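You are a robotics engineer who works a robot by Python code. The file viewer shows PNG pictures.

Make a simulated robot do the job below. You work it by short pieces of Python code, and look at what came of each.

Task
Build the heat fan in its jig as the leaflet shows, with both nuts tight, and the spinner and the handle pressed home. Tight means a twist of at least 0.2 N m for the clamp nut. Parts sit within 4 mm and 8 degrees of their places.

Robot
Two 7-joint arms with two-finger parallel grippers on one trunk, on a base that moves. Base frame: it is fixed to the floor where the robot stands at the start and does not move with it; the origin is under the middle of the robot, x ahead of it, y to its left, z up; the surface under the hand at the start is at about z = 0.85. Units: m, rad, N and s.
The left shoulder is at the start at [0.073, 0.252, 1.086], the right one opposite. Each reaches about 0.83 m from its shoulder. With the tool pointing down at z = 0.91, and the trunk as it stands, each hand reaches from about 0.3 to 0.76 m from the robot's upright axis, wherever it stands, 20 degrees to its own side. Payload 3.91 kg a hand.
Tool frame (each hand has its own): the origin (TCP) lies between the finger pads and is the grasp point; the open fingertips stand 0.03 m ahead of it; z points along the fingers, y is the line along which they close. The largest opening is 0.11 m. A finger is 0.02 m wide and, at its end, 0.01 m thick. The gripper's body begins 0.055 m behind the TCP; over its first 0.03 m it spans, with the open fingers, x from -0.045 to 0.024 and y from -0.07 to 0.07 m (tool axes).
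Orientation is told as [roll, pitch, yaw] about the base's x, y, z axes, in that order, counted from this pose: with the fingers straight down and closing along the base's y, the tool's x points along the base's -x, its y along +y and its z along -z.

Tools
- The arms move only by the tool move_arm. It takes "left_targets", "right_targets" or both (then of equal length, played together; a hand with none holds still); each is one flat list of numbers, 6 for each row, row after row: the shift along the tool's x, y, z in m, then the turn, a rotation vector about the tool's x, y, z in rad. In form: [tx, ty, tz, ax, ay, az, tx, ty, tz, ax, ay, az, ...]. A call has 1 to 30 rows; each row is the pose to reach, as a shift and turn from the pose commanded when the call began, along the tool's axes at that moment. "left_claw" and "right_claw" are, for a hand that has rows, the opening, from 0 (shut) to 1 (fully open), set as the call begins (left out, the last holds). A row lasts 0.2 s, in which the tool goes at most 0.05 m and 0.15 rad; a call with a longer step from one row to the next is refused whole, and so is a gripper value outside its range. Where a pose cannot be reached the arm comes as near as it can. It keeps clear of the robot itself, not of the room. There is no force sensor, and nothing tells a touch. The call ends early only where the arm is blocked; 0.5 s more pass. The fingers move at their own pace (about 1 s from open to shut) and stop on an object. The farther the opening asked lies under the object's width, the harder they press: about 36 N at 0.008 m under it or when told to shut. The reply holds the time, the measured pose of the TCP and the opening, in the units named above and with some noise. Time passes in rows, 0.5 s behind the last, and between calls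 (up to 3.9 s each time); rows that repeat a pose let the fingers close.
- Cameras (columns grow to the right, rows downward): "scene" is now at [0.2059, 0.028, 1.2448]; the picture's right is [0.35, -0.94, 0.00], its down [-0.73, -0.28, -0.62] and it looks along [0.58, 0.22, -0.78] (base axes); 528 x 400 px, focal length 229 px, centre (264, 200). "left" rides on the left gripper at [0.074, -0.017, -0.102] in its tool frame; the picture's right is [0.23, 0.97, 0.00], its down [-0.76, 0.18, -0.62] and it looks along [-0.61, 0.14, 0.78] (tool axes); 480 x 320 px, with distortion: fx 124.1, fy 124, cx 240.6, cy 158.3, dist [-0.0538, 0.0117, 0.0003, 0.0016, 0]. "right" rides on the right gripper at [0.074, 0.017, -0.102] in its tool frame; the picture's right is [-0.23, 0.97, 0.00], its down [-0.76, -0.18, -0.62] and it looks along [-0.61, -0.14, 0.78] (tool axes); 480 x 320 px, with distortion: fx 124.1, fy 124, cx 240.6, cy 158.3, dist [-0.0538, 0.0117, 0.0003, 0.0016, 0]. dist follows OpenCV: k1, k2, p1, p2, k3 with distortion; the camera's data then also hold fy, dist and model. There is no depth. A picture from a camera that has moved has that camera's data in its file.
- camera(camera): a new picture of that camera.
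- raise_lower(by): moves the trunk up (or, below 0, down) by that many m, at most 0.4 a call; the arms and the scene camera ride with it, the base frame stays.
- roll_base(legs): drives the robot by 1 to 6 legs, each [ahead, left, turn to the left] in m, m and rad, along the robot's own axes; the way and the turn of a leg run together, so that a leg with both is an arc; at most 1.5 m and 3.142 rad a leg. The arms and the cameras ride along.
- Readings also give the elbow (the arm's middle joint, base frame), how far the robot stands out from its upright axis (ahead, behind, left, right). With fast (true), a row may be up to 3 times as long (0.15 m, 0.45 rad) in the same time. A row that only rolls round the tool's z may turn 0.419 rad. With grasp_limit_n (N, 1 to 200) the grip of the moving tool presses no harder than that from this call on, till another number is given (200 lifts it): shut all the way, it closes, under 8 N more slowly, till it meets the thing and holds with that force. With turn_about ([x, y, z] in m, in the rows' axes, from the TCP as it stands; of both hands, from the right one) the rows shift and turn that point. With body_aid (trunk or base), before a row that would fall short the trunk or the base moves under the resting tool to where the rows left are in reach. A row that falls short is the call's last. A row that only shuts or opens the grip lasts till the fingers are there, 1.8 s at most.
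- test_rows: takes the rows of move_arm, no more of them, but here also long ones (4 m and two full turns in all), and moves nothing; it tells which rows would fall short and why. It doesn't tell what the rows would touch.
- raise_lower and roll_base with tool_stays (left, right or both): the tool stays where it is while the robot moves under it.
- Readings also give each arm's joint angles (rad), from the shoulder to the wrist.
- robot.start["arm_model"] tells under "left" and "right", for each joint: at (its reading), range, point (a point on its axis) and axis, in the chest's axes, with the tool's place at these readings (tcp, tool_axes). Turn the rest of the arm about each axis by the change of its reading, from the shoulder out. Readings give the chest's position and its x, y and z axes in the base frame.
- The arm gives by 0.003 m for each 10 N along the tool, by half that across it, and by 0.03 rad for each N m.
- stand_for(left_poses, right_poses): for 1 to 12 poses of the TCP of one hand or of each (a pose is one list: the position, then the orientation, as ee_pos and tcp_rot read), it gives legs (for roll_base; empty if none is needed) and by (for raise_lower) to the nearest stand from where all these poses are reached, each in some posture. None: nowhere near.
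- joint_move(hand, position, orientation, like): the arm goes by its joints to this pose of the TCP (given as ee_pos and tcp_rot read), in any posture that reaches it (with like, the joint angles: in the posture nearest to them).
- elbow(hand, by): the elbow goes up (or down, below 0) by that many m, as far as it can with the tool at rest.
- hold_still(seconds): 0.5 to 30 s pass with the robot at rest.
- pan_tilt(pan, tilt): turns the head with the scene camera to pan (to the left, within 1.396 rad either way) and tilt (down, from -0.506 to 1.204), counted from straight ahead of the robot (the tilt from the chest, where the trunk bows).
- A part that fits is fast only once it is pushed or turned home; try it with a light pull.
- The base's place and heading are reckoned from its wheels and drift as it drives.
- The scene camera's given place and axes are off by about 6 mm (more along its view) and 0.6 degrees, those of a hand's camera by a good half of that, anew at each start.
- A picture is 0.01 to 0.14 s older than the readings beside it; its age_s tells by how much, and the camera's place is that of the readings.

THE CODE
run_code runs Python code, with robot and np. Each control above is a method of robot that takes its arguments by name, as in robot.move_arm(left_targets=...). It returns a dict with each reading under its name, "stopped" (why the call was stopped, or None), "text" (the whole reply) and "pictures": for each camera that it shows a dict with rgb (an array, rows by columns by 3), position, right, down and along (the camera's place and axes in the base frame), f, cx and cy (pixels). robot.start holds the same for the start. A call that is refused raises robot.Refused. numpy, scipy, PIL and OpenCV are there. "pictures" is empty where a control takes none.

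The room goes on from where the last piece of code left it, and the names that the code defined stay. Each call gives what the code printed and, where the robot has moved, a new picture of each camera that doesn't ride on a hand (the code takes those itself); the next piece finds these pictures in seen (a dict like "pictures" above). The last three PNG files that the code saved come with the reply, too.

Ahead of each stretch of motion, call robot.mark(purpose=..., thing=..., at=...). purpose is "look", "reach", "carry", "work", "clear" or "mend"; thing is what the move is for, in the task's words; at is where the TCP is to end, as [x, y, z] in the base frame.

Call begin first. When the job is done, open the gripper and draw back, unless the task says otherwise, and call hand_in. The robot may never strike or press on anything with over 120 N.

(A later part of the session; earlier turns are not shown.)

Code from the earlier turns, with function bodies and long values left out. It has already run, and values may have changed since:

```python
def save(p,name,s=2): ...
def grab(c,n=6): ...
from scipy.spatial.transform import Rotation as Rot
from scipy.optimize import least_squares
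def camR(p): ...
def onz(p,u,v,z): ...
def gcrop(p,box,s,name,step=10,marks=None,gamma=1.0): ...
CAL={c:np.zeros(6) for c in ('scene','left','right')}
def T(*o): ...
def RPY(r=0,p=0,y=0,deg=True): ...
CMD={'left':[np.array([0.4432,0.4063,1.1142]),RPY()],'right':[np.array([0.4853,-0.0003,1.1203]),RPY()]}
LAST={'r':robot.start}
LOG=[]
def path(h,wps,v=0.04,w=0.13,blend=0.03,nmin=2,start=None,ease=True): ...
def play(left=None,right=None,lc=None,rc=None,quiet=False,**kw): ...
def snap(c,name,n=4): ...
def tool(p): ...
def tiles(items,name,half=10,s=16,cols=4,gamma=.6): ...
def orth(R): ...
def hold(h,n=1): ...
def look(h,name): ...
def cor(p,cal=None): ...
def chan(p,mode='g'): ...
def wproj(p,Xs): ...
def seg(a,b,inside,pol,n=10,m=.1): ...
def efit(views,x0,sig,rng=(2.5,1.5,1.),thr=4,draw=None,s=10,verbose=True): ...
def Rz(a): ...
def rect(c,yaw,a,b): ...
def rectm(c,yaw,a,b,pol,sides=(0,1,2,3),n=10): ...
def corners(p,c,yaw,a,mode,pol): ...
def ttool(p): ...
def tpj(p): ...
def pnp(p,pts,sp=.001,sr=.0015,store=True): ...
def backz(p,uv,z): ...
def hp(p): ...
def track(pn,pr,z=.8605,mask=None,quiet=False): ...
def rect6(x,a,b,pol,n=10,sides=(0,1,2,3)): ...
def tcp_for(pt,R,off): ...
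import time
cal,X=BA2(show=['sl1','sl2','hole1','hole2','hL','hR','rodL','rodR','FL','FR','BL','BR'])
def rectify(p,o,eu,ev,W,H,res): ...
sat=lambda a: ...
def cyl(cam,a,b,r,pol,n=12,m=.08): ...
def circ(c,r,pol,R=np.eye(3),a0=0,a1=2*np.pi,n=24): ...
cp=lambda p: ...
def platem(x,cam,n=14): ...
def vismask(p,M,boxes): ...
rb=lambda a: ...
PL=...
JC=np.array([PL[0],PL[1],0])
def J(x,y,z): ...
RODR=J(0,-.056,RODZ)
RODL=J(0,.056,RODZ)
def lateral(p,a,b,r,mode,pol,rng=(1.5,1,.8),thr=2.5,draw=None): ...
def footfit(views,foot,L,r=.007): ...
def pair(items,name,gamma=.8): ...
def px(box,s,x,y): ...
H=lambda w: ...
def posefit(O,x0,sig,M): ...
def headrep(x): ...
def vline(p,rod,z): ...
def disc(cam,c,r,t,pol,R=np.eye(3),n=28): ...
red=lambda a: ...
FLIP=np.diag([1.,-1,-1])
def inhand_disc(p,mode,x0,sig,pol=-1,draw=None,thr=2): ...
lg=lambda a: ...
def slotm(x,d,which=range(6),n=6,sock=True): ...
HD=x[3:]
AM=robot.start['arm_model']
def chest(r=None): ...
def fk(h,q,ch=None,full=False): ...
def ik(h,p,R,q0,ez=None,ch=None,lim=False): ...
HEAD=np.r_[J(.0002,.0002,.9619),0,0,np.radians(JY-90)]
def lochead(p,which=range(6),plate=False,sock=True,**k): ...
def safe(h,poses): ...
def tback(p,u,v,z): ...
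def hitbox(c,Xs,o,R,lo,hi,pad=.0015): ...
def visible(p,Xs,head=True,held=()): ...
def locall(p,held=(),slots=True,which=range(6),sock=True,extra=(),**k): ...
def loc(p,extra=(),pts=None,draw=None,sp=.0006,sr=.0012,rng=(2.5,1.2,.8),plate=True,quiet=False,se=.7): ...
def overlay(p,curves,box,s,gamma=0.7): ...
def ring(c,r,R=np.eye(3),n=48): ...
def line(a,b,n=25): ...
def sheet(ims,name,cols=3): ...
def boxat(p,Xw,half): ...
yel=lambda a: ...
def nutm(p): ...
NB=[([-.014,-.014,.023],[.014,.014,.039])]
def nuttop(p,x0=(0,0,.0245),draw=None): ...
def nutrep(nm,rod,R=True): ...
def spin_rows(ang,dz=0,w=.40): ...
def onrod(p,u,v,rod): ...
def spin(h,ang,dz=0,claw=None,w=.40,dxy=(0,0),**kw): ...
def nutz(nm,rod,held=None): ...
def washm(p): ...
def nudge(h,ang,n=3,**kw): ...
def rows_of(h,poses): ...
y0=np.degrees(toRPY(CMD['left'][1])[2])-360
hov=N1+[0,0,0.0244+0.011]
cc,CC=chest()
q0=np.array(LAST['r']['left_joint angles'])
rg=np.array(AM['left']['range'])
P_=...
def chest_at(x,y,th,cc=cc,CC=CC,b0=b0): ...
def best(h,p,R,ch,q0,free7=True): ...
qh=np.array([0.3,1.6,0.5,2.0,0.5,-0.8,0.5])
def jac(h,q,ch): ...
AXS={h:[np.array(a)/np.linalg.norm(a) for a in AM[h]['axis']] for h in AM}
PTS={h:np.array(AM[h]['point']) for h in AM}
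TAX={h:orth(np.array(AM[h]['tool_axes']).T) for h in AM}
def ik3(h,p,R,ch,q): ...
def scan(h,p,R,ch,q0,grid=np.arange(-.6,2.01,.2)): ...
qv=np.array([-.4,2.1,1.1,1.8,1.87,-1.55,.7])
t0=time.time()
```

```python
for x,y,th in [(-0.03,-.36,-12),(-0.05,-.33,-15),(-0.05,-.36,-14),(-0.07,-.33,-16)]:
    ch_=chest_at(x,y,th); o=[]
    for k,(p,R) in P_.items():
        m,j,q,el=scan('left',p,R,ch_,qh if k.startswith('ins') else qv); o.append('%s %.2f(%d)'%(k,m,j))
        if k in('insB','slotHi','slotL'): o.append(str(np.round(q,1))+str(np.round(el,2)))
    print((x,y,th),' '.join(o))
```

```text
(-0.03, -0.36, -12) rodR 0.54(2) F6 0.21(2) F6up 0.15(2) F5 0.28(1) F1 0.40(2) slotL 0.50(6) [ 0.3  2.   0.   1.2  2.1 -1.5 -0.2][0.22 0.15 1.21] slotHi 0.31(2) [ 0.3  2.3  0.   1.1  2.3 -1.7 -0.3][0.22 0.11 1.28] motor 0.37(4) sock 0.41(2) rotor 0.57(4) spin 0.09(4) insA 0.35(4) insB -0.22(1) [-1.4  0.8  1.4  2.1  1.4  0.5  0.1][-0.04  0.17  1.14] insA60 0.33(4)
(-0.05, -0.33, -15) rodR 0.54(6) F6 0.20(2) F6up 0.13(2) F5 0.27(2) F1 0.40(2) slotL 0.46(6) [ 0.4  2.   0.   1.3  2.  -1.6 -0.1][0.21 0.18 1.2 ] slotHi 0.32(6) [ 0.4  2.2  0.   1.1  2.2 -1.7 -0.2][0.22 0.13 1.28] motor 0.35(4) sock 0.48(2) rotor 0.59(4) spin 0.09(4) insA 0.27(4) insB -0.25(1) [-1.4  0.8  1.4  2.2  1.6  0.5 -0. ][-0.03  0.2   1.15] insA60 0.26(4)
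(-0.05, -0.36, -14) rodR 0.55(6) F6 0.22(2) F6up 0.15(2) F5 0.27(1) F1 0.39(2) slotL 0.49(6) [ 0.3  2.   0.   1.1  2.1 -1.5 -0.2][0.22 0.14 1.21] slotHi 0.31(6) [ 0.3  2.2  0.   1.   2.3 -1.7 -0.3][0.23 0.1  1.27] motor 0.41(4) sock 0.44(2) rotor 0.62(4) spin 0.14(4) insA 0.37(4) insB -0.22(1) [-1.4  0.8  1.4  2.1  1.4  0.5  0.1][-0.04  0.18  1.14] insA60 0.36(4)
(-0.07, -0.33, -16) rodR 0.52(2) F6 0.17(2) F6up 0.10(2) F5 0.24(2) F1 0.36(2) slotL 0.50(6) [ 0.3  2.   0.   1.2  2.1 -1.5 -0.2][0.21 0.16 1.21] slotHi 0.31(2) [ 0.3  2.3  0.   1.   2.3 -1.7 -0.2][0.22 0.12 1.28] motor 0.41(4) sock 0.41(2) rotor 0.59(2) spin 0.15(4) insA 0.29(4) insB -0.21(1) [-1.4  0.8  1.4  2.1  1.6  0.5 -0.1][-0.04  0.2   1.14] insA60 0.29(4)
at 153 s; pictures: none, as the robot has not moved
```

```python
c=CMD['left'][0].copy(); YN=25
up=path('left',[(c+[0,0,0.016],None)],v=.012,ease=False,nmin=2)
def mkgo(w): return path('left',[(c+[-0.004,0.004,0.03],RPY(0,0,y0+25)),((0.465,0.305,1.03),RPY(0,0,-70)),((0.4008,0.3653,0.965),RPY(0,0,YN-8)),(hov,RPY(0,0,YN))],v=.035,w=w,blend=.025,start=up[-1])
go=mkgo(.3); safe('left',up+go); print(len(go))
robot.mark(purpose='clear',thing='clamp nut',at=list(c+[0,0,0.03]))
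play(left=hold('left'),lc=0.036,quiet=True)
play(left=up,quiet=True)
robot.mark(purpose='reach',thing='clamp nut',at=[0.4008,0.3653,0.899])
try: play(left=go,lc=0.042)
except robot.Refused as e:
    print('refused',e); go=mkgo(.135); play(left=go,lc=0.042)
look('left','L71'); snap('scene','S71'); look('right','R71')
save(L71,'a.png',2); gcrop(L71,(205,110,275,160),14,'b.png',gamma=.7)
pair([(S71,(190,125,290,205),8),(R71,(370,125,450,195),8)],'c.png')
```

```text
16
refused row 2 steps farther than a row can; nothing moved
left pos [0.3986 0.3655 0.9084] err mm [-2.2  0.2 -1.5] rot err [-0.002  0.002  0.003] open 0.0425 q [-0.384, 1.663, 0.979, 2.368, 1.648, -1.564, 1.312]
t 160.4 stopped None chest [0.1074, -0.0004, 1.0895] base [0.0497, -0.0034, 0.0]
L71 tool [0.3979 0.3642 0.9089] [-0.13  0.24 25.17] cmd-err mm [-2.9 -1.1 -1. ] rot [-0.0039  0.0029  0.003 ]
R71 tool [ 0.5794 -0.1403  1.0408] [-0.02 -0.   35.05] cmd-err mm [ 1.  -0.5  0.2] rot [-0.0003 -0.0002  0.0008]
at 160 s; pictures: scene, a.png, b.png, c.png
```

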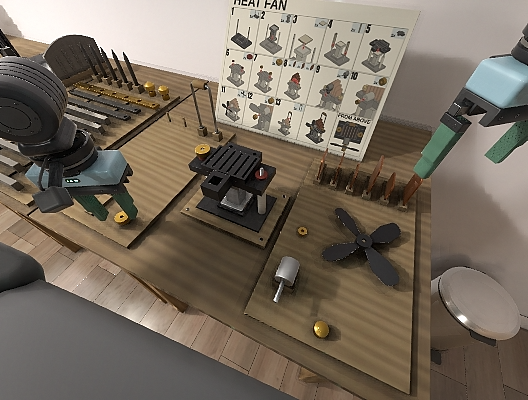

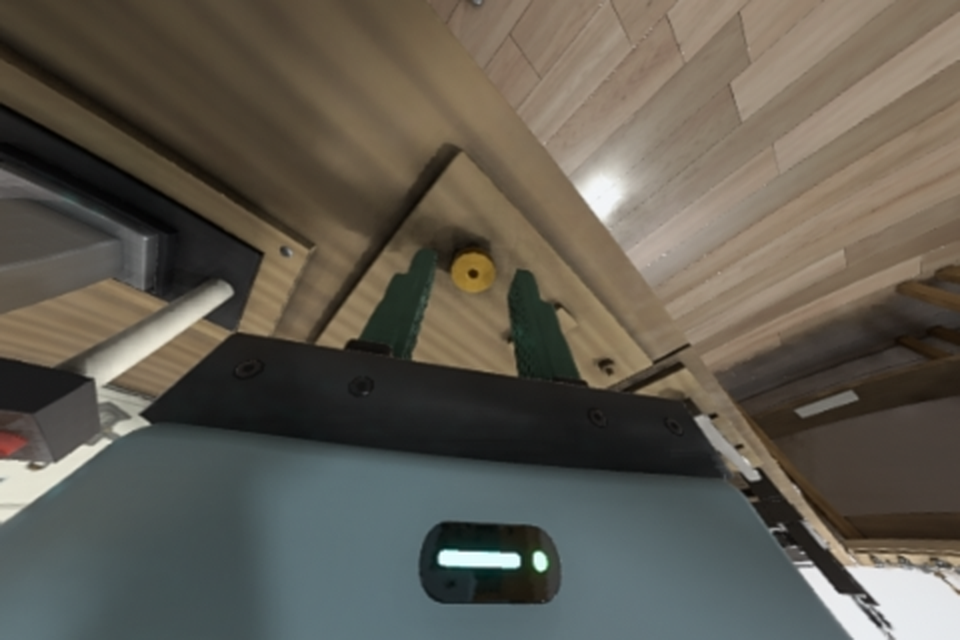

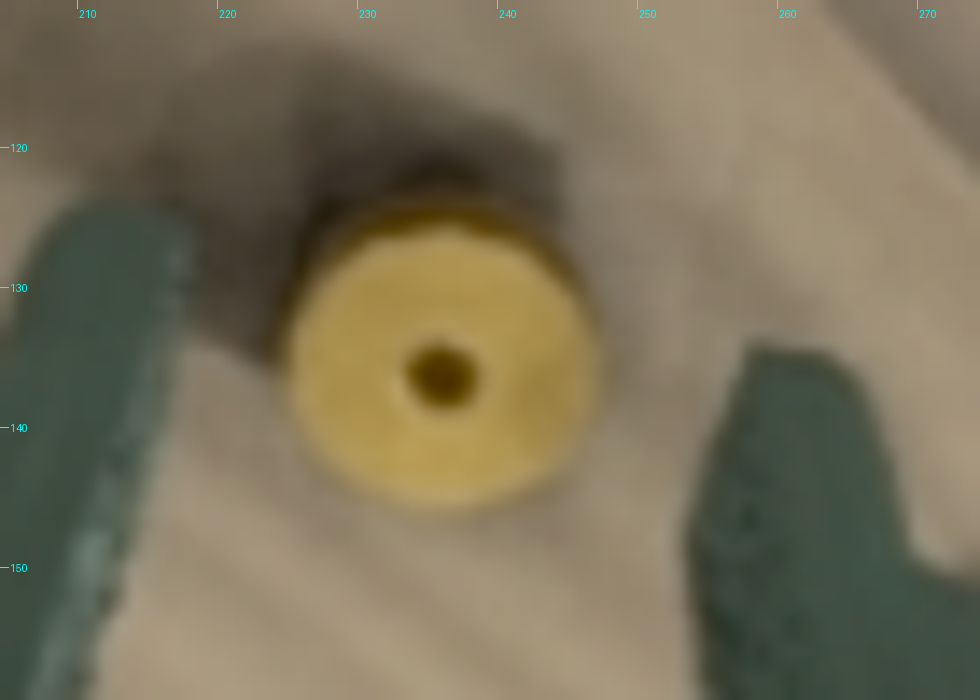

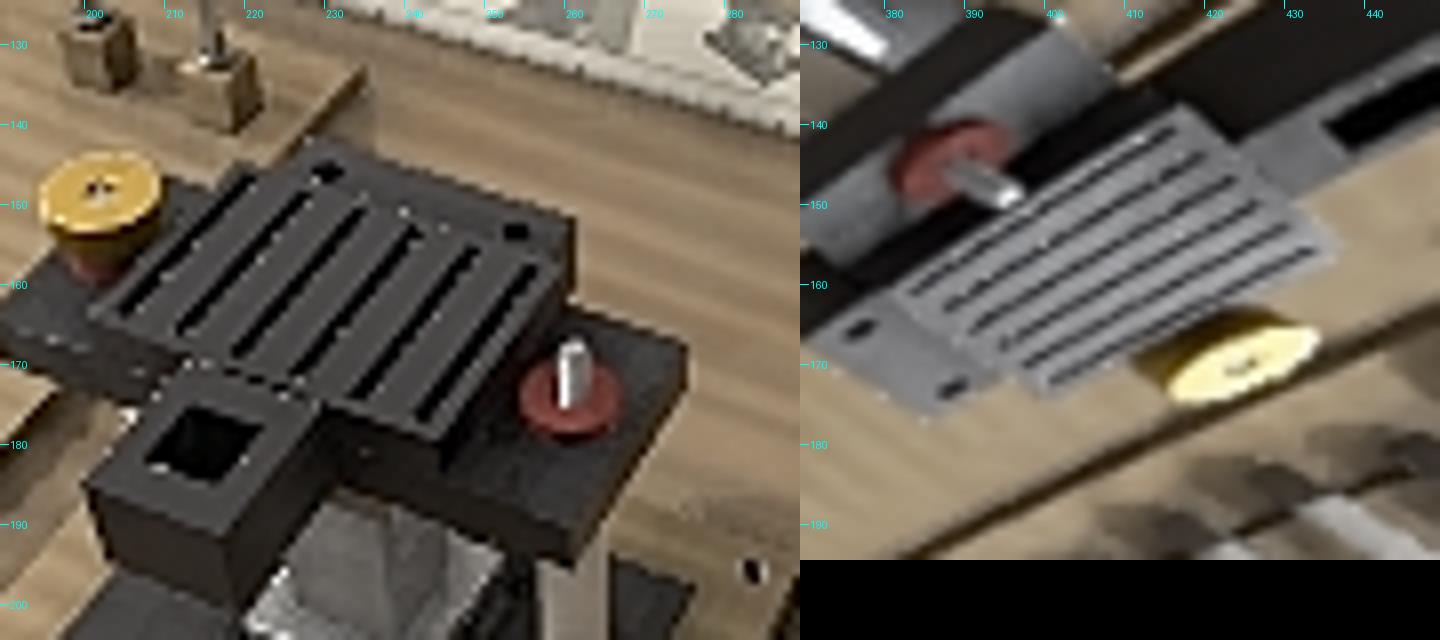

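```python
locall(L71,slots=False); locall(S71); locall(R71)
a,b=ttool(L71); q=onz(cor(L71),236.1,136.3,0.8746); print('nut1',q,'in tool',b.T@(q-a),'hand-cmd',a-CMD['left'][0])
print(T((S71,202.0,148.0),(R71,425.0,169.8)))
```

```text
L71 shift [ 0.1  0.5 -0.4] [ 0.      0.0002 -0.0003] n [34] med px 0.05 
  true tool [0.398  0.3647 0.9085] [-0.13  0.25 25.16] minus cmd [-2.8 -0.6 -1.4]
S71 shift [0.1 0.2 0.1] [ 0.0001 -0.0002  0.0002] n [58, 96] med px 0.08 
R71 shift [-0.7  0.7 -0.6] [-0.001   0.0005  0.0002] n [70, 95] med px 0.24 
  true tool [ 0.5786 -0.1396  1.0401] [-0.05  0.05 35.06] minus cmd [ 0.2  0.2 -0.5]
nut1 [0.3996 0.3645 0.8746] in tool [-0.0014 -0.0007  0.0339] hand-cmd [-0.0028 -0.0006 -0.0014]
(array([0.5203, 0.2368, 0.98  ]), [array([0.1, 0.5]), array([0.2, 0.4])])
at 160 s; pictures: none, as the robot has not moved
```

```python
play(left=path('left',[((0.4006,0.3647,0.8995),None)],v=.006))
look('left','L72'); locall(L72,slots=False); a,b=ttool(L72)
x=efit([(L72,'g',lambda x: np.vstack([circ(x[:3],.0128,-1,FLIP,n=32),circ(x[:3],.003,1,FLIP,n=12)]),tpj(L72))],b.T@(q-a),[.002,.002,.0003],thr=3,draw='a.png')
```

```text
left pos [0.3996 0.3653 0.8999] err mm [-1.   0.6  0.4] rot err [-0.001  0.     0.002] open 0.0425 q [-0.4, 1.665, 0.96, 2.368, 1.621, -1.539, 1.311]
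t 161.4 stopped None chest [0.1073, -0.0003, 1.0895] base [0.0497, -0.0034, 0.0]
L72 tool [0.4005 0.3652 0.8986] [-0.16  0.27 25.05] cmd-err mm [-0.1  0.5 -0.9] rot [-0.0045  0.0031  0.0008]
L72 shift [-1.  -0.4  0.4] [-0.0001  0.0004 -0.0005] n [31] med px 0.08 
  true tool [0.3995 0.3647 0.8989] [-0.15  0.29 25.02] minus cmd [-1.1  0.  -0.6]
fit [-0.0012 -0.0003  0.0241] sd [0.0002 0.0001 0.0003] n [44] rms px 0.13
at 161 s; pictures: scene, a.png
```

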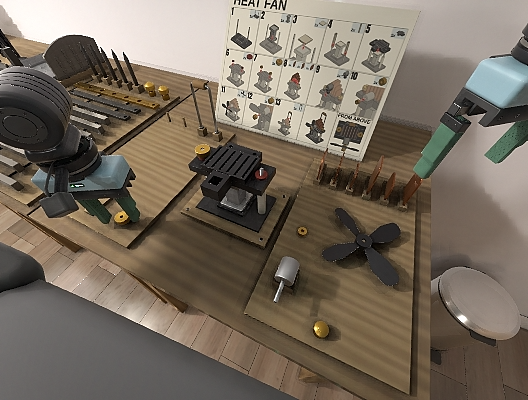

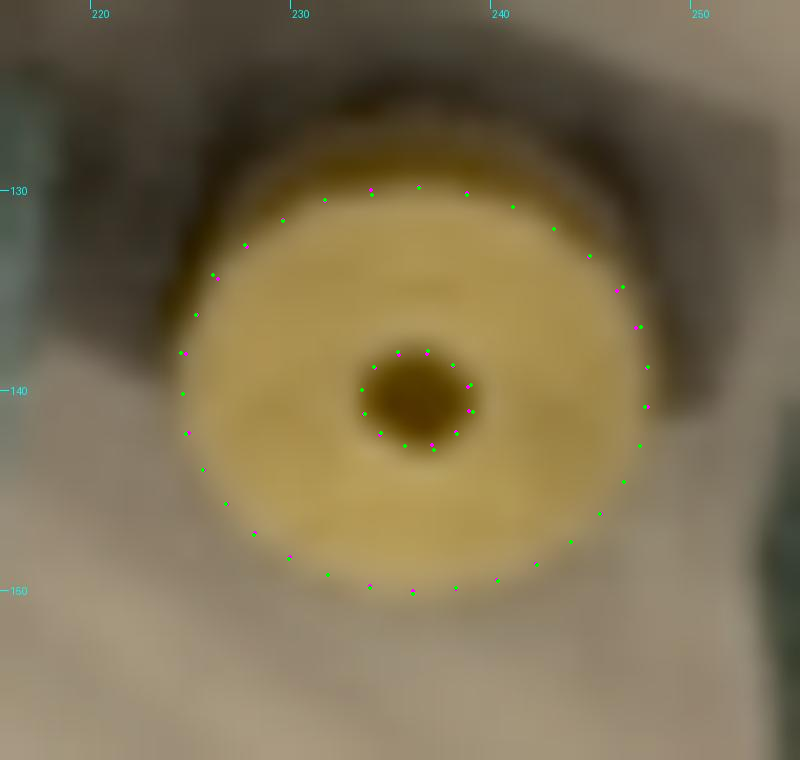

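```python
play(left=hold('left'),lc=0,grasp_limit_n=24)
c=CMD['left'][0].copy()
carry=path('left',[(c+[0,0,0.07],RPY(0,0,YN+10)),((0.425,0.31,1.035),RPY(0,0,60)),((0.485,0.20,1.045),RPY(0,0,95))],v=.035,blend=.03)
robot.mark(purpose='carry',thing='clamp nut',at=[float(RODR[0]),float(RODR[1]),1.008])
play(left=safe('left',carry))
look('left','L73'); snap('scene','S73'); look('right','R73'); locall(L73,held=NB); locall(S73,held=NB); locall(R73,held=NB); nuttop(L73)
save(L73,'a.png',2)
```

```text
left pos [0.3995 0.3654 0.8999] err mm [-1.1  0.7  0.4] rot err [-0.001  0.     0.002] open 0.0232 q [-0.4, 1.663, 0.96, 2.368, 1.62, -1.539, 1.311]
t 162.7 stopped None chest [0.1073, -0.0003, 1.0895] base [0.0497, -0.0034, 0.0]
left pos [0.4831 0.1997 1.0438] err mm [-1.9 -0.3 -1.2] rot err [-0.004  0.003  0.003] open 0.0001 q [-0.33, 2.363, 1.215, 2.002, 2.077, -1.518, 2.782]
t 165.5 stopped None chest [0.1071, -0.0, 1.0896] base [0.0497, -0.0034, 0.0]
L73 tool [0.4855 0.1996 1.0447] [ 0.18  0.26 95.25] cmd-err mm [ 0.5 -0.4 -0.3] rot [-0.0048  0.0027  0.0043]
R73 tool [ 0.5791 -0.1403  1.0411] [-0.04 -0.01 35.05] cmd-err mm [ 0.7 -0.5  0.5] rot [-0.0004 -0.0005  0.0008]
L73 shift [-1.9  0.3 -0.2] [0.0003 0.0009 0.0002] n [11, 84] med px 0.23 
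  true tool [0.4835 0.2    1.0446] [ 0.22  0.24 95.26] minus cmd [-1.5  0.  -0.4]
S73 shift [0.2 0.  0.1] [ 0.0001 -0.0004 -0.0001] n [58, 84] med px 0.08 
R73 shift [-0.6  0.6 -0.8] [-0.0012  0.0004  0.0001] n [70, 92] med px 0.21 
  true tool [ 0.5785 -0.1398  1.0403] [-0.08  0.05 35.05] minus cmd [ 0.1  0.  -0.3]
fit [ 0.0016 -0.0003  0.0245] sd [0.0003 0.0001 0.0003] n [9] rms px 0.44
at 165 s; pictures: scene, a.png
```

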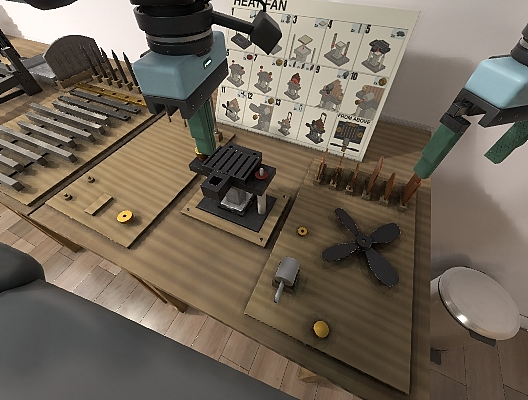

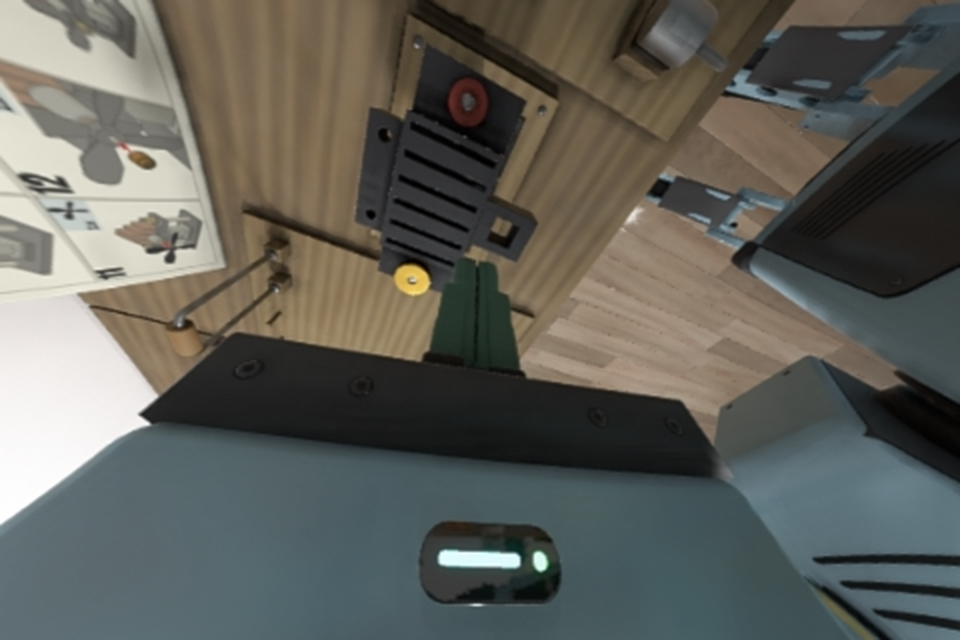

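```python
it=[(p,*wproj(p,q)[0]) for p in (S70,S71,S73)]+[(p,*wproj(p,q)[0]) for p in (R70,R71,R73)]
tiles(it,'a.png',half=16,s=14,cols=3)
print([ (l[1]['time_s'],l[1]['left_opening']) for l in LOG[-5:]])
gcrop(L73,(205,110,275,160),14,'b.png',gamma=.6)
```

```text
[(154.0, 0.0363), (160.4, 0.0425), (161.4, 0.0425), (162.7, 0.0232), (165.5, 0.0001)]
at 165 s; pictures: a.png, b.png
```

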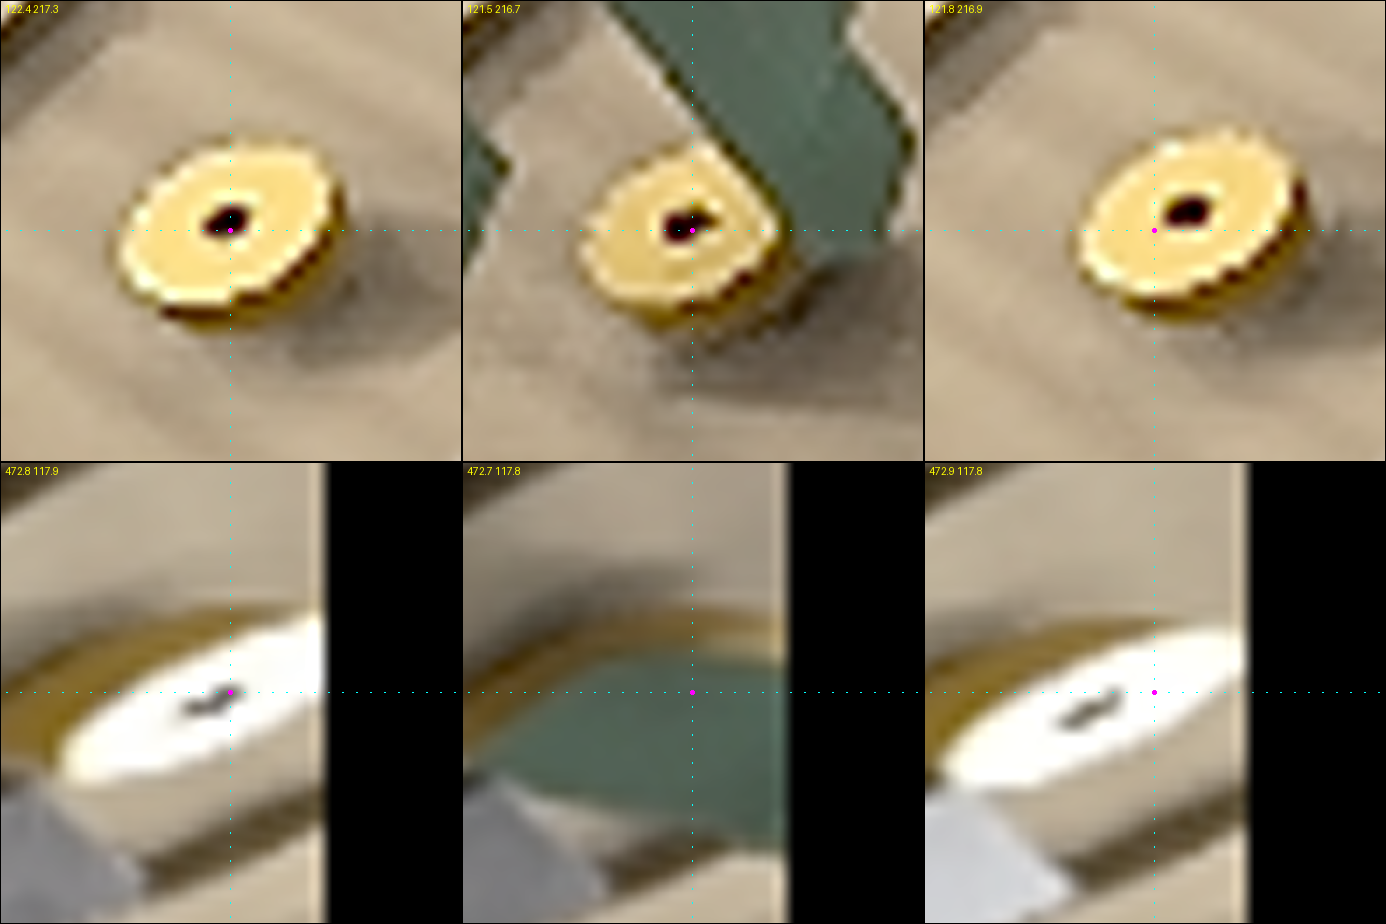

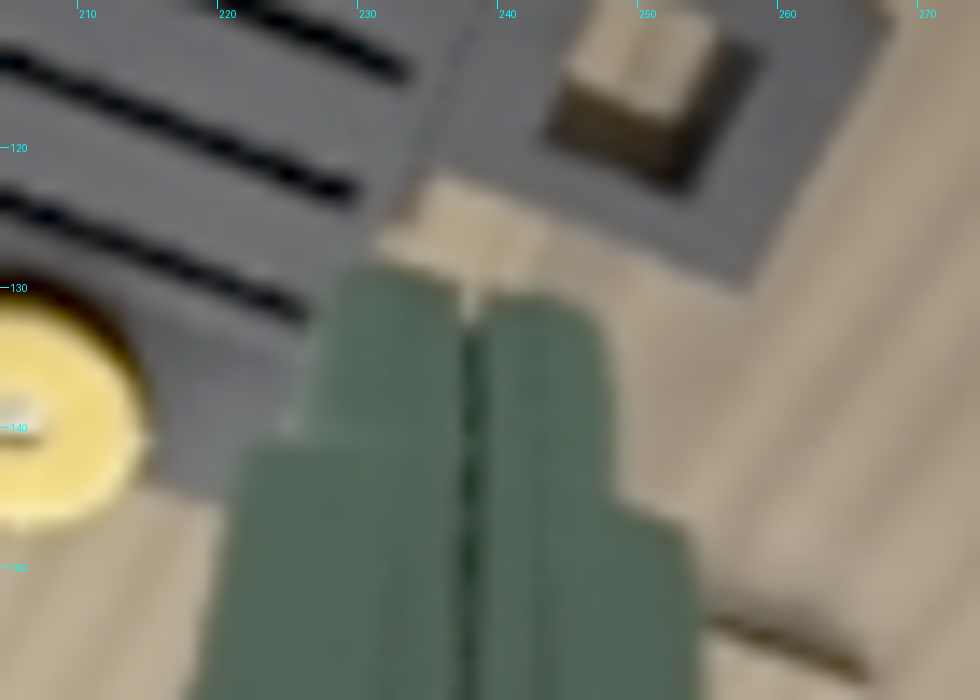

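```python
qn=onz(cor(S73),124.1+.2,215.6+.6,.8746); print(qn, T((S73,124.1,215.6),(R73,468.3,119.2)))
hov=qn+[0,0,0.0354]; c=CMD['left'][0].copy()
go=path('left',[((0.425,0.31,1.03),None),(qn+[0,0,0.085],None),(hov,None)],v=.035,blend=.03)
robot.mark(purpose='mend',thing='clamp nut',at=[float(qn[0]),float(qn[1]),0.896])
play(left=safe('left',go),lc=0.042)
look('left','L74'); locall(L74,slots=False); a,b=ttool(L74)
NM=lambda x: np.vstack([circ(x[:3],.0128,-1,FLIP,n=32),circ(x[:3],.003,1,FLIP,n=12)])
x=efit([(L74,'g',NM,tpj(L74))],b.T@(qn-a),[.003,.003,.0004],thr=3,draw='b.png'); print(a+b@x)
save(L74,'a.png',2)
```

```text
[0.4025 0.3611 0.8746] (array([0.4037, 0.3631, 0.8736]), [array([0. , 0.1]), array([0. , 0.1])])
left pos [0.4017 0.3598 0.9094] err mm [-0.8 -1.3 -0.6] rot err [-0.002 -0.001  0.002] open 0.0423 q [-0.346, 1.693, 0.923, 2.363, 1.648, -1.538, 2.546]
t 167.8 stopped None chest [0.1065, -0.0006, 1.0909] base [0.0497, -0.0034, 0.0]
L74 tool [0.4015 0.3617 0.9104] [-0.05  0.13 95.08] cmd-err mm [-1.   0.6  0.4] rot [-0.0022 -0.001   0.0013]
numpy/_core/fromnumeric.py:3860: RuntimeWarning: Mean of empty slice.
  return _methods._mean(a, axis=axis, dtype=dtype,
numpy/_core/_methods.py:144: RuntimeWarning: invalid value encountered in scalar divide
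  ret = ret.dtype.type(ret / rcount)
L74 shift [ 0.1 -0.9 -0.5] [0. 0. 0.] n [0] med px nan 
  true tool [0.4016 0.3607 0.9099] [-0.05  0.13 95.08] minus cmd [-0.9 -0.3 -0.1]
fit [-0.0014 -0.0027  0.0353] sd [0.0002 0.0001 0.0003] n [44] rms px 0.11
[0.4043 0.3623 0.8746]
at 168 s; pictures: scene, b.png, a.png
```

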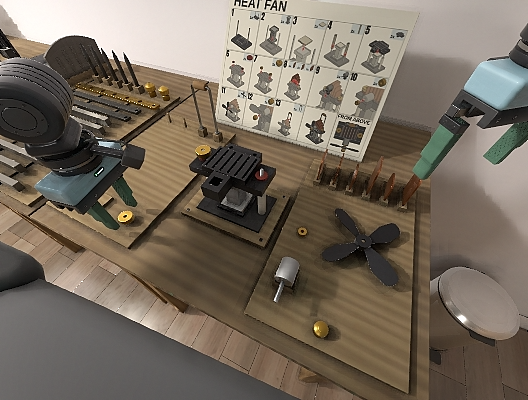

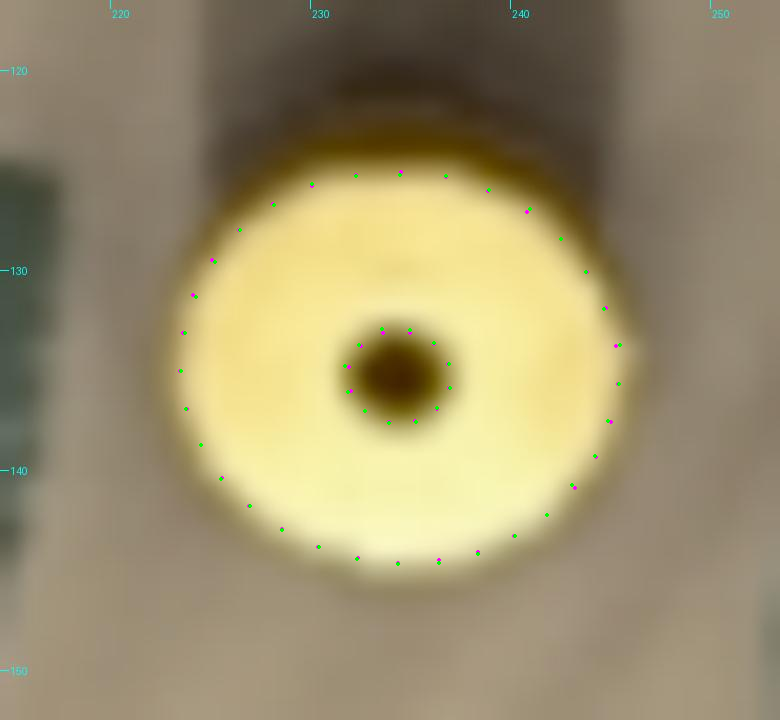

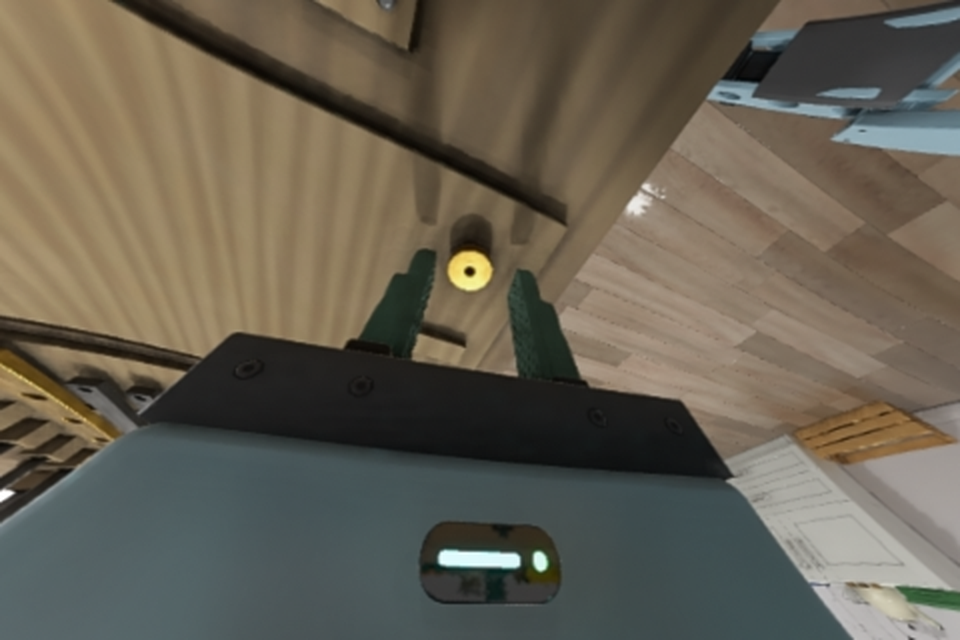

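```python
play(left=path('left',[((0.4044,0.3624,0.903),None),((0.4044,0.3624,0.8958),None)],v=.006))
look('left','L75'); a,b=tool(L75); x=efit([(L75,'g',NM,tpj(L75))],[0,0,.0212],[.003,.003,.0015],thr=3)
play(left=hold('left'),lc=0,grasp_limit_n=20)
look('left','L76'); x=efit([(L76,'g',NM,tpj(L76))],[0,0,.0212],[.003,.003,.0015],thr=3)
pair([(L75,(210,115,270,165),11),(L76,(210,115,270,165),11)],'a.png')
```

```text
left pos [0.4022 0.3624 0.8935] err mm [-2.2  0.  -2.3] rot err [-0.002 -0.003  0.002] open 0.0423 q [-0.37, 1.691, 0.895, 2.358, 1.607, -1.501, 2.541]
t 169.0 stopped None chest [0.1064, -0.0006, 1.0909] base [0.0497, -0.0034, 0.0]
L75 tool [0.4049 0.3621 0.8955] [-0.05  0.14 95.14] cmd-err mm [ 0.5 -0.3 -0.3] rot [-0.0023 -0.0011  0.0024]
fit [ 0.0003 -0.0007  0.0208] sd [0.0003 0.0001 0.0005] n [44] rms px 0.10
left pos [0.4024 0.3625 0.8933] err mm [-2.   0.1 -2.5] rot err [-0.002 -0.003  0.002] open 0.0251 q [-0.37, 1.691, 0.895, 2.358, 1.606, -1.501, 2.539]
t 170.3 stopped None chest [0.1064, -0.0006, 1.0909] base [0.0497, -0.0034, 0.0]
L76 tool [0.405  0.3622 0.8953] [-0.05  0.14 95.14] cmd-err mm [ 0.6 -0.2 -0.5] rot [-0.0023 -0.0012  0.0024]
fit [ 0.0003 -0.0004  0.0206] sd [0.0003 0.0001 0.0005] n [44] rms px 0.15
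at 170 s; pictures: scene, a.png
```

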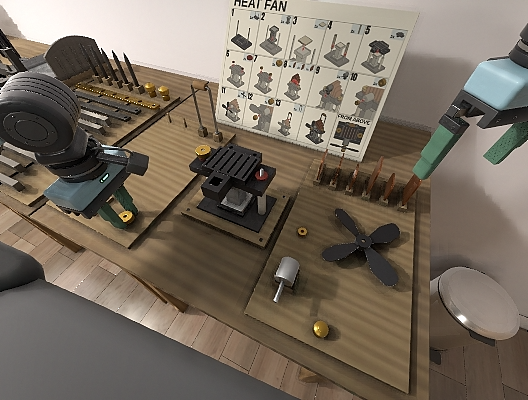

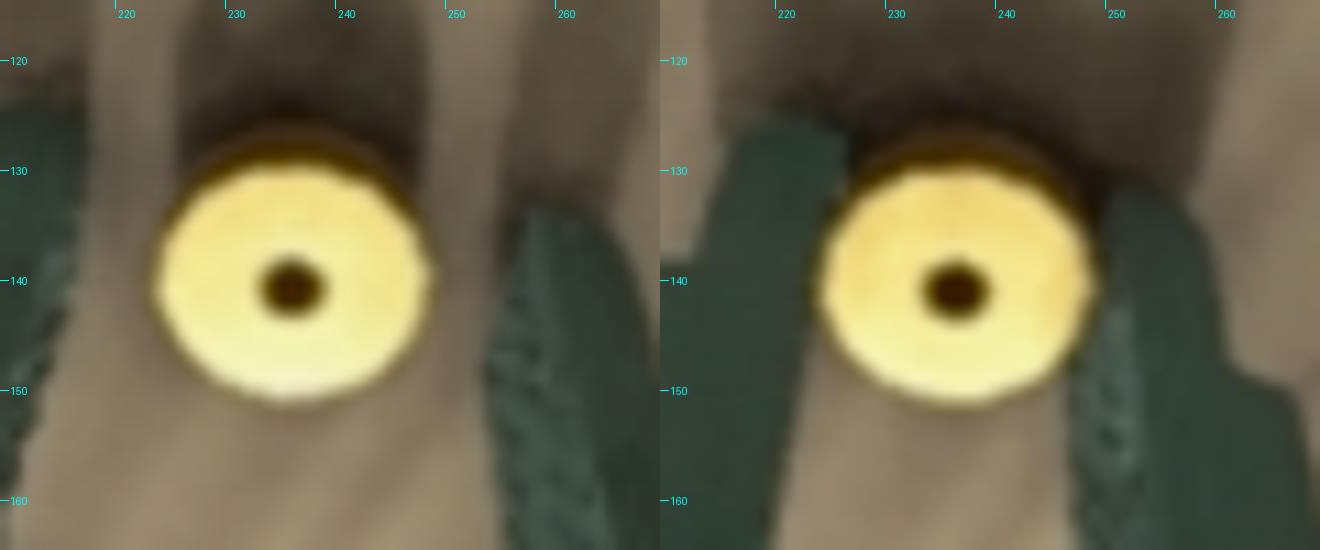

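```python
c=CMD['left'][0].copy()
robot.mark(purpose='carry',thing='clamp nut',at=[float(RODR[0]),float(RODR[1]),1.005])
r=play(left=path('left',[(c+[0,0,0.015],None)],v=.01,ease=False,nmin=2))
if r['left_opening']>0.0245:
    carry=path('left',[(c+[0,0,0.07],None),((0.425,0.31,1.035),None),((0.485,0.20,1.04),None)],v=.035,blend=.03)
    play(left=safe('left',carry))
look('left','L77'); snap('scene','S77'); locall(L77,held=NB); locall(S77,held=NB)
x=efit([(L77,'g',NM,tpj(L77))],[0,0,.0207],[.003,.003,.0015],thr=3,draw='a.png')
```

```text
left pos [0.4028 0.3619 0.9115] err mm [-1.6 -0.5  0.7] rot err [-0.002 -0.003  0.002] open 0.025 q [-0.335, 1.689, 0.916, 2.358, 1.649, -1.539, 2.539]
t 171.1 stopped None chest [0.1064, -0.0006, 1.0909] base [0.0497, -0.0034, 0.0]
left pos [0.4858 0.1995 1.038 ] err mm [ 0.8 -0.5 -2. ] rot err [ 0.    -0.003  0.002] open 0.025 q [-0.347, 2.361, 1.213, 2.011, 2.054, -1.506, 2.789]
t 173.4 stopped None chest [0.1064, -0.0007, 1.0909] base [0.0497, -0.0034, 0.0]
L77 tool [0.4862 0.199  1.0377] [-0.1   0.14 95.06] cmd-err mm [ 1.2 -1.  -2.3] rot [-0.0022 -0.0019  0.0011]
L77 shift [-0.9  1.1  0.6] [0.0006 0.0006 0.0003] n [4, 73] med px 0.25 
  true tool [0.4852 0.2001 1.0383] [-0.07  0.1  95.08] minus cmd [ 0.2  0.1 -1.7]
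S77 shift [0.2 0.  0.2] [ 0.0001 -0.0004 -0.0001] n [58, 76] med px 0.07 
fit [-0.     -0.0003  0.021 ] sd [0.0003 0.0001 0.0005] n [44] rms px 0.19
at 173 s; pictures: scene, a.png
```

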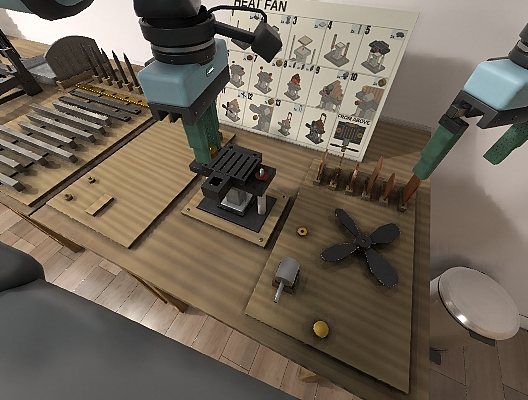

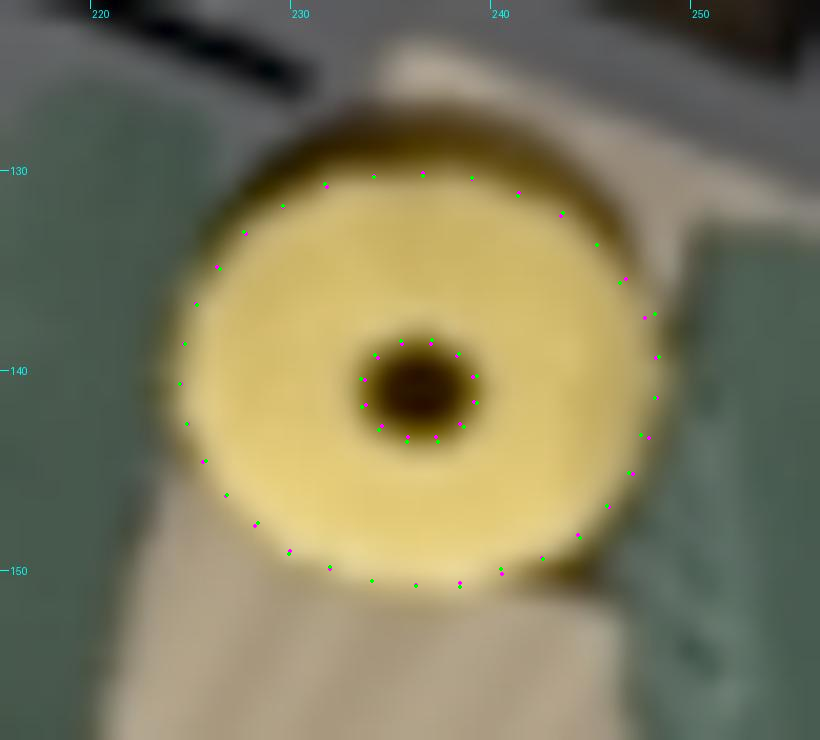

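```python
r=robot.roll_base(legs=[[-0.021,-0.322,float(np.radians(-14))]],tool_stays='left'); LAST['r']=r
print(r['text'])
```

```text
time_s: 178.8
left_ee_pos: [0.4873, 0.1899, 1.037]
left_tcp_rot: [-0.001, 0.004, 1.66]
left_opening: 0.025
left_joint angles: [-0.143, 1.635, 1.094, 1.868, 1.751, -1.943, 2.22]
left_elbow: [0.2294, 0.3159, 1.1112]
right_ee_pos: [0.5108, -0.4684, 1.0408]
right_tcp_rot: [0.001, 0.0, 0.435]
right_opening: 0.1101
right_joint angles: [2.381, 0.527, -1.508, 1.59, -1.33, 1.763, -2.66]
right_elbow: [0.3063, -0.6911, 1.165]
trunk travel left (down, up): [-0.346, 0.168]
robot x, y, heading: [0.0125, -0.2378, -0.177]
stands out: [0.581, 0.307, 0.646, 0.461]
chest position: [0.0715, -0.2465, 1.0935]
chest axes: [[0.8438, -0.1516, -0.5148], [0.1765, 0.9843, -0.0006], [0.5068, -0.0904, 0.8573]]
head pan, tilt: [0.363, 0.899]
cut short: leg 1
at 179 s; pictures: scene
```

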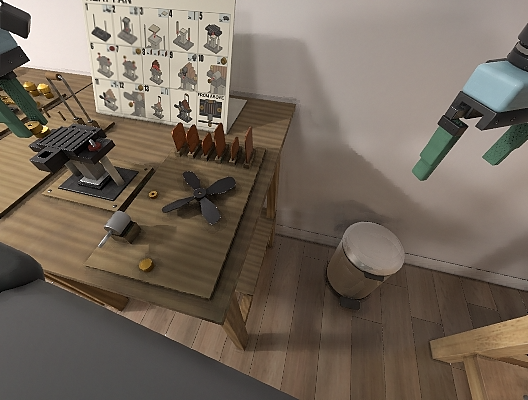

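```python
robot.mark(purpose='look',thing='heat fan',at=[0.487,0.19,1.037])
r=robot.pan_tilt(pan=0.80,tilt=0.72); LAST['r']=r
WD=np.zeros(3)   # odometry frame -> my world frame: dx, dy, dtheta about JC
def wR(): return Rz(WD[2])
def wP(p): return wR()@(np.array(p,float)-JC)+JC+[WD[0],WD[1],0]
def fixp(p):
    raw=p.setdefault('raw',{k:np.array(p[k],float) for k in ('position','right','down','along')})
    p['position']=wP(raw['position'])
    for k in ('right','down','along'): p[k]=wR()@raw[k]
    return p
if '_grab' not in globals(): _grab=grab
def grab(c,n=6): return fixp(_grab(c,n))
def meas(h,r=None):
    r=r or LAST['r']; return wP(r[h+'_ee_pos']),wR()@RPY(*r[h+'_tcp_rot'],deg=False)
def chest(r=None):
    r=r or LAST['r']; return wP(r['chest position']),wR()@orth(np.array(r['chest axes']).T)
for h in CMD: CMD[h]=list(meas(h))
look('left','L78'); snap('scene','S78'); look('right','R78')
def headcurves():
    out=[]
    Rh_=Rz(HEAD[5])
    for i in range(6):
        Q=rect(np.array([(i-2.5)*HD[0],0,HD[3]]),0,HD[1],HD[2])@Rh_.T+HEAD[:3]; out+= list(line(Q[0],Q[1],8))+list(line(Q[2],Q[3],8))
    return [np.array(out),platem(PL,cp(L78),14)[:,:3],np.array([X[k] for k in ('FL','FR','BL','BR')]+[RODR,RODL+[0,0,.0026]])]
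sheet([overlay(L78,headcurves(),(160,0,320,160),5),overlay(S78,headcurves(),boxat(S78,HEAD[:3]-[0,0,.04],66),6)],'a.png')
save(S78,'b.png',2)
```

```text
L78 tool [0.4865 0.1895 1.0386] [ 0.04  0.28 95.05] cmd-err mm [0.7 1.3 1.3] rot [-0.001   0.0016 -0.0011]
R78 tool [ 0.5107 -0.4694  1.0408] [-0.01  0.11 24.83] cmd-err mm [ 0.7 -0.5 -0.4] rot [-0.0018  0.0012 -0.0006]
at 180 s; pictures: scene, a.png, b.png
```

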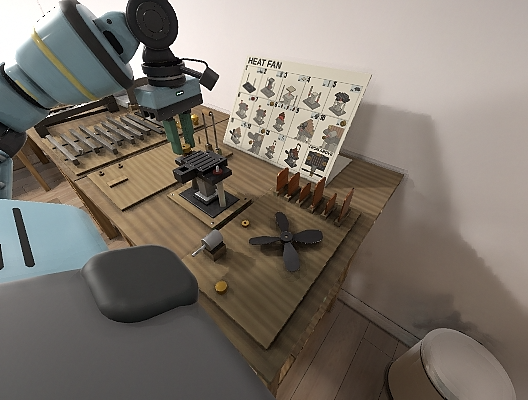

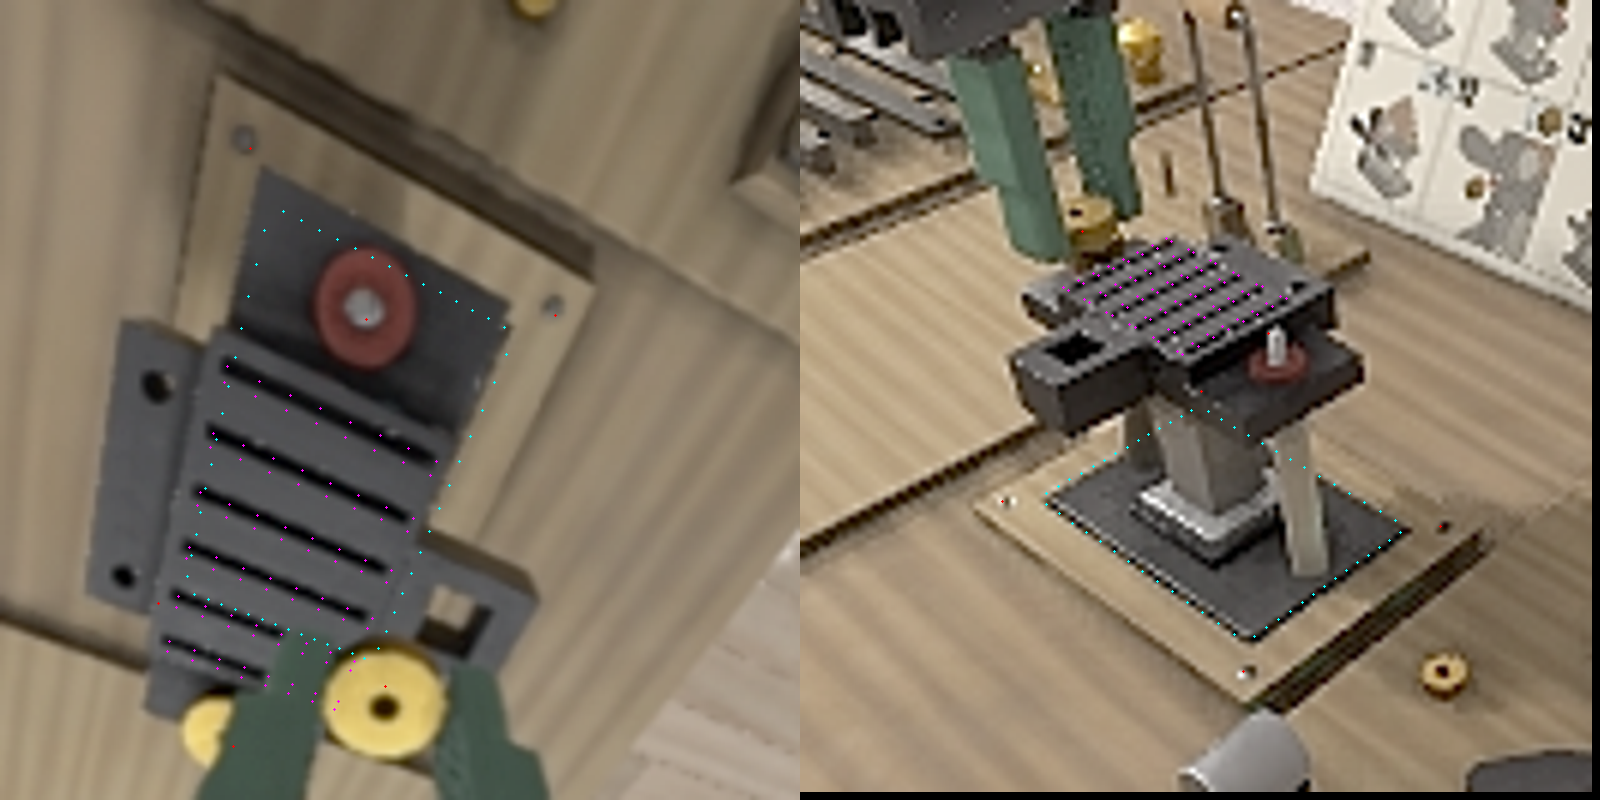

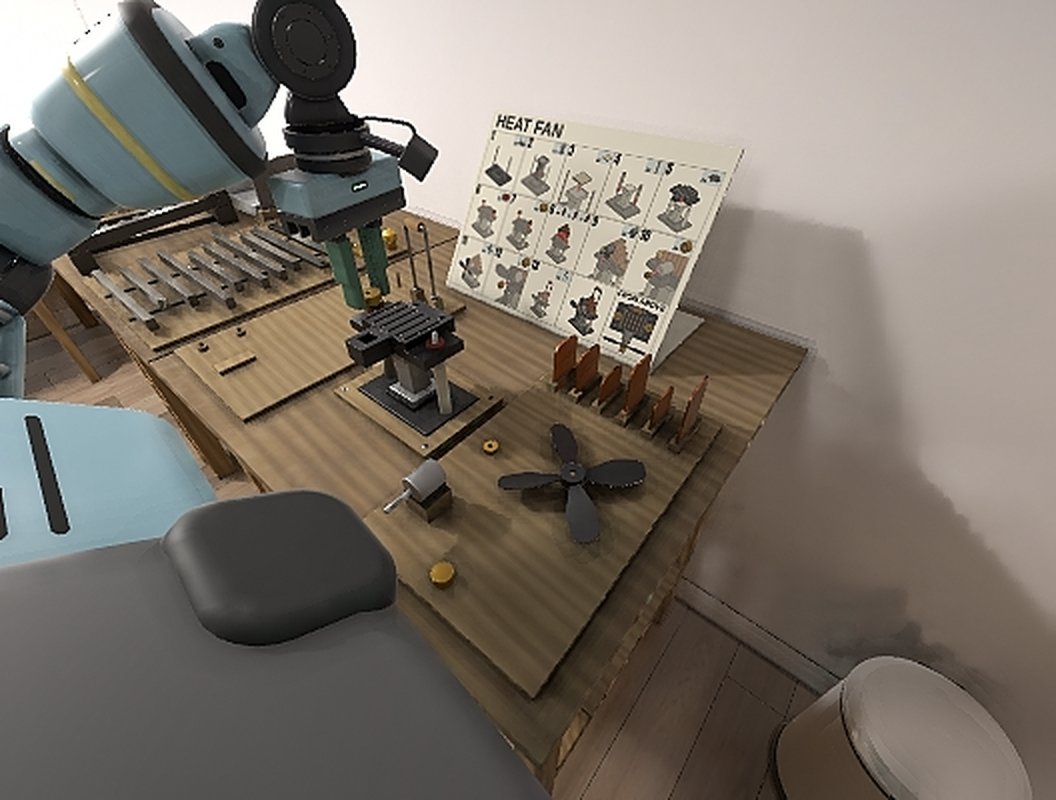

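```python
def implied(p):
    q1=cor(p); q0=cor(p,CAL[p['cam']]); R1=camR(q1);R0=camR(q0); dR=R1@R0.T
    ref=JC+[0,0,.95]; t=dR@(ref-q0['position'])+q1['position']-ref
    return t,Rot.from_matrix(dR).as_rotvec()
def scr(p,d): return {k:tuple(v) for k,v in d.items()}
box=(160,0,320,160)
locall(L78,held=NB,sp=.004,sr=.006,pts={'BR':px(box,5,244,138),'FR':px(box,5,553,305)},rng=(3,2,1,.8)); print(implied(L78))
locall(S78,held=NB,sp=.004,sr=.006,rng=(2,1.5,1,.8)); print(implied(S78))
sheet([overlay(L78,headcurves(),(160,0,320,160),5),overlay(S78,headcurves(),boxat(S78,HEAD[:3]-[0,0,.04],66),6)],'a.png')
```

```text
L78 shift [-1.1  1.   0. ] [ 0.0035  0.0035 -0.0035] n [6, 65] med px 0.24 [[0.1, -0.1], [-0.1, 0.1]]
  true tool [0.4853 0.191  1.0389] [ 0.22  0.06 94.85] minus cmd [-0.5  2.8  1.6]
(array([-0.0015,  0.0017,  0.0002]), array([ 0.0035,  0.0035, -0.0035]))
S78 shift [0.3 1.8 0. ] [0.0007 0.0003 0.0005] n [66, 86] med px 0.12 
(array([-0.    ,  0.0021,  0.0002]), array([0.0007, 0.0003, 0.0005]))
at 180 s; pictures: a.png
```

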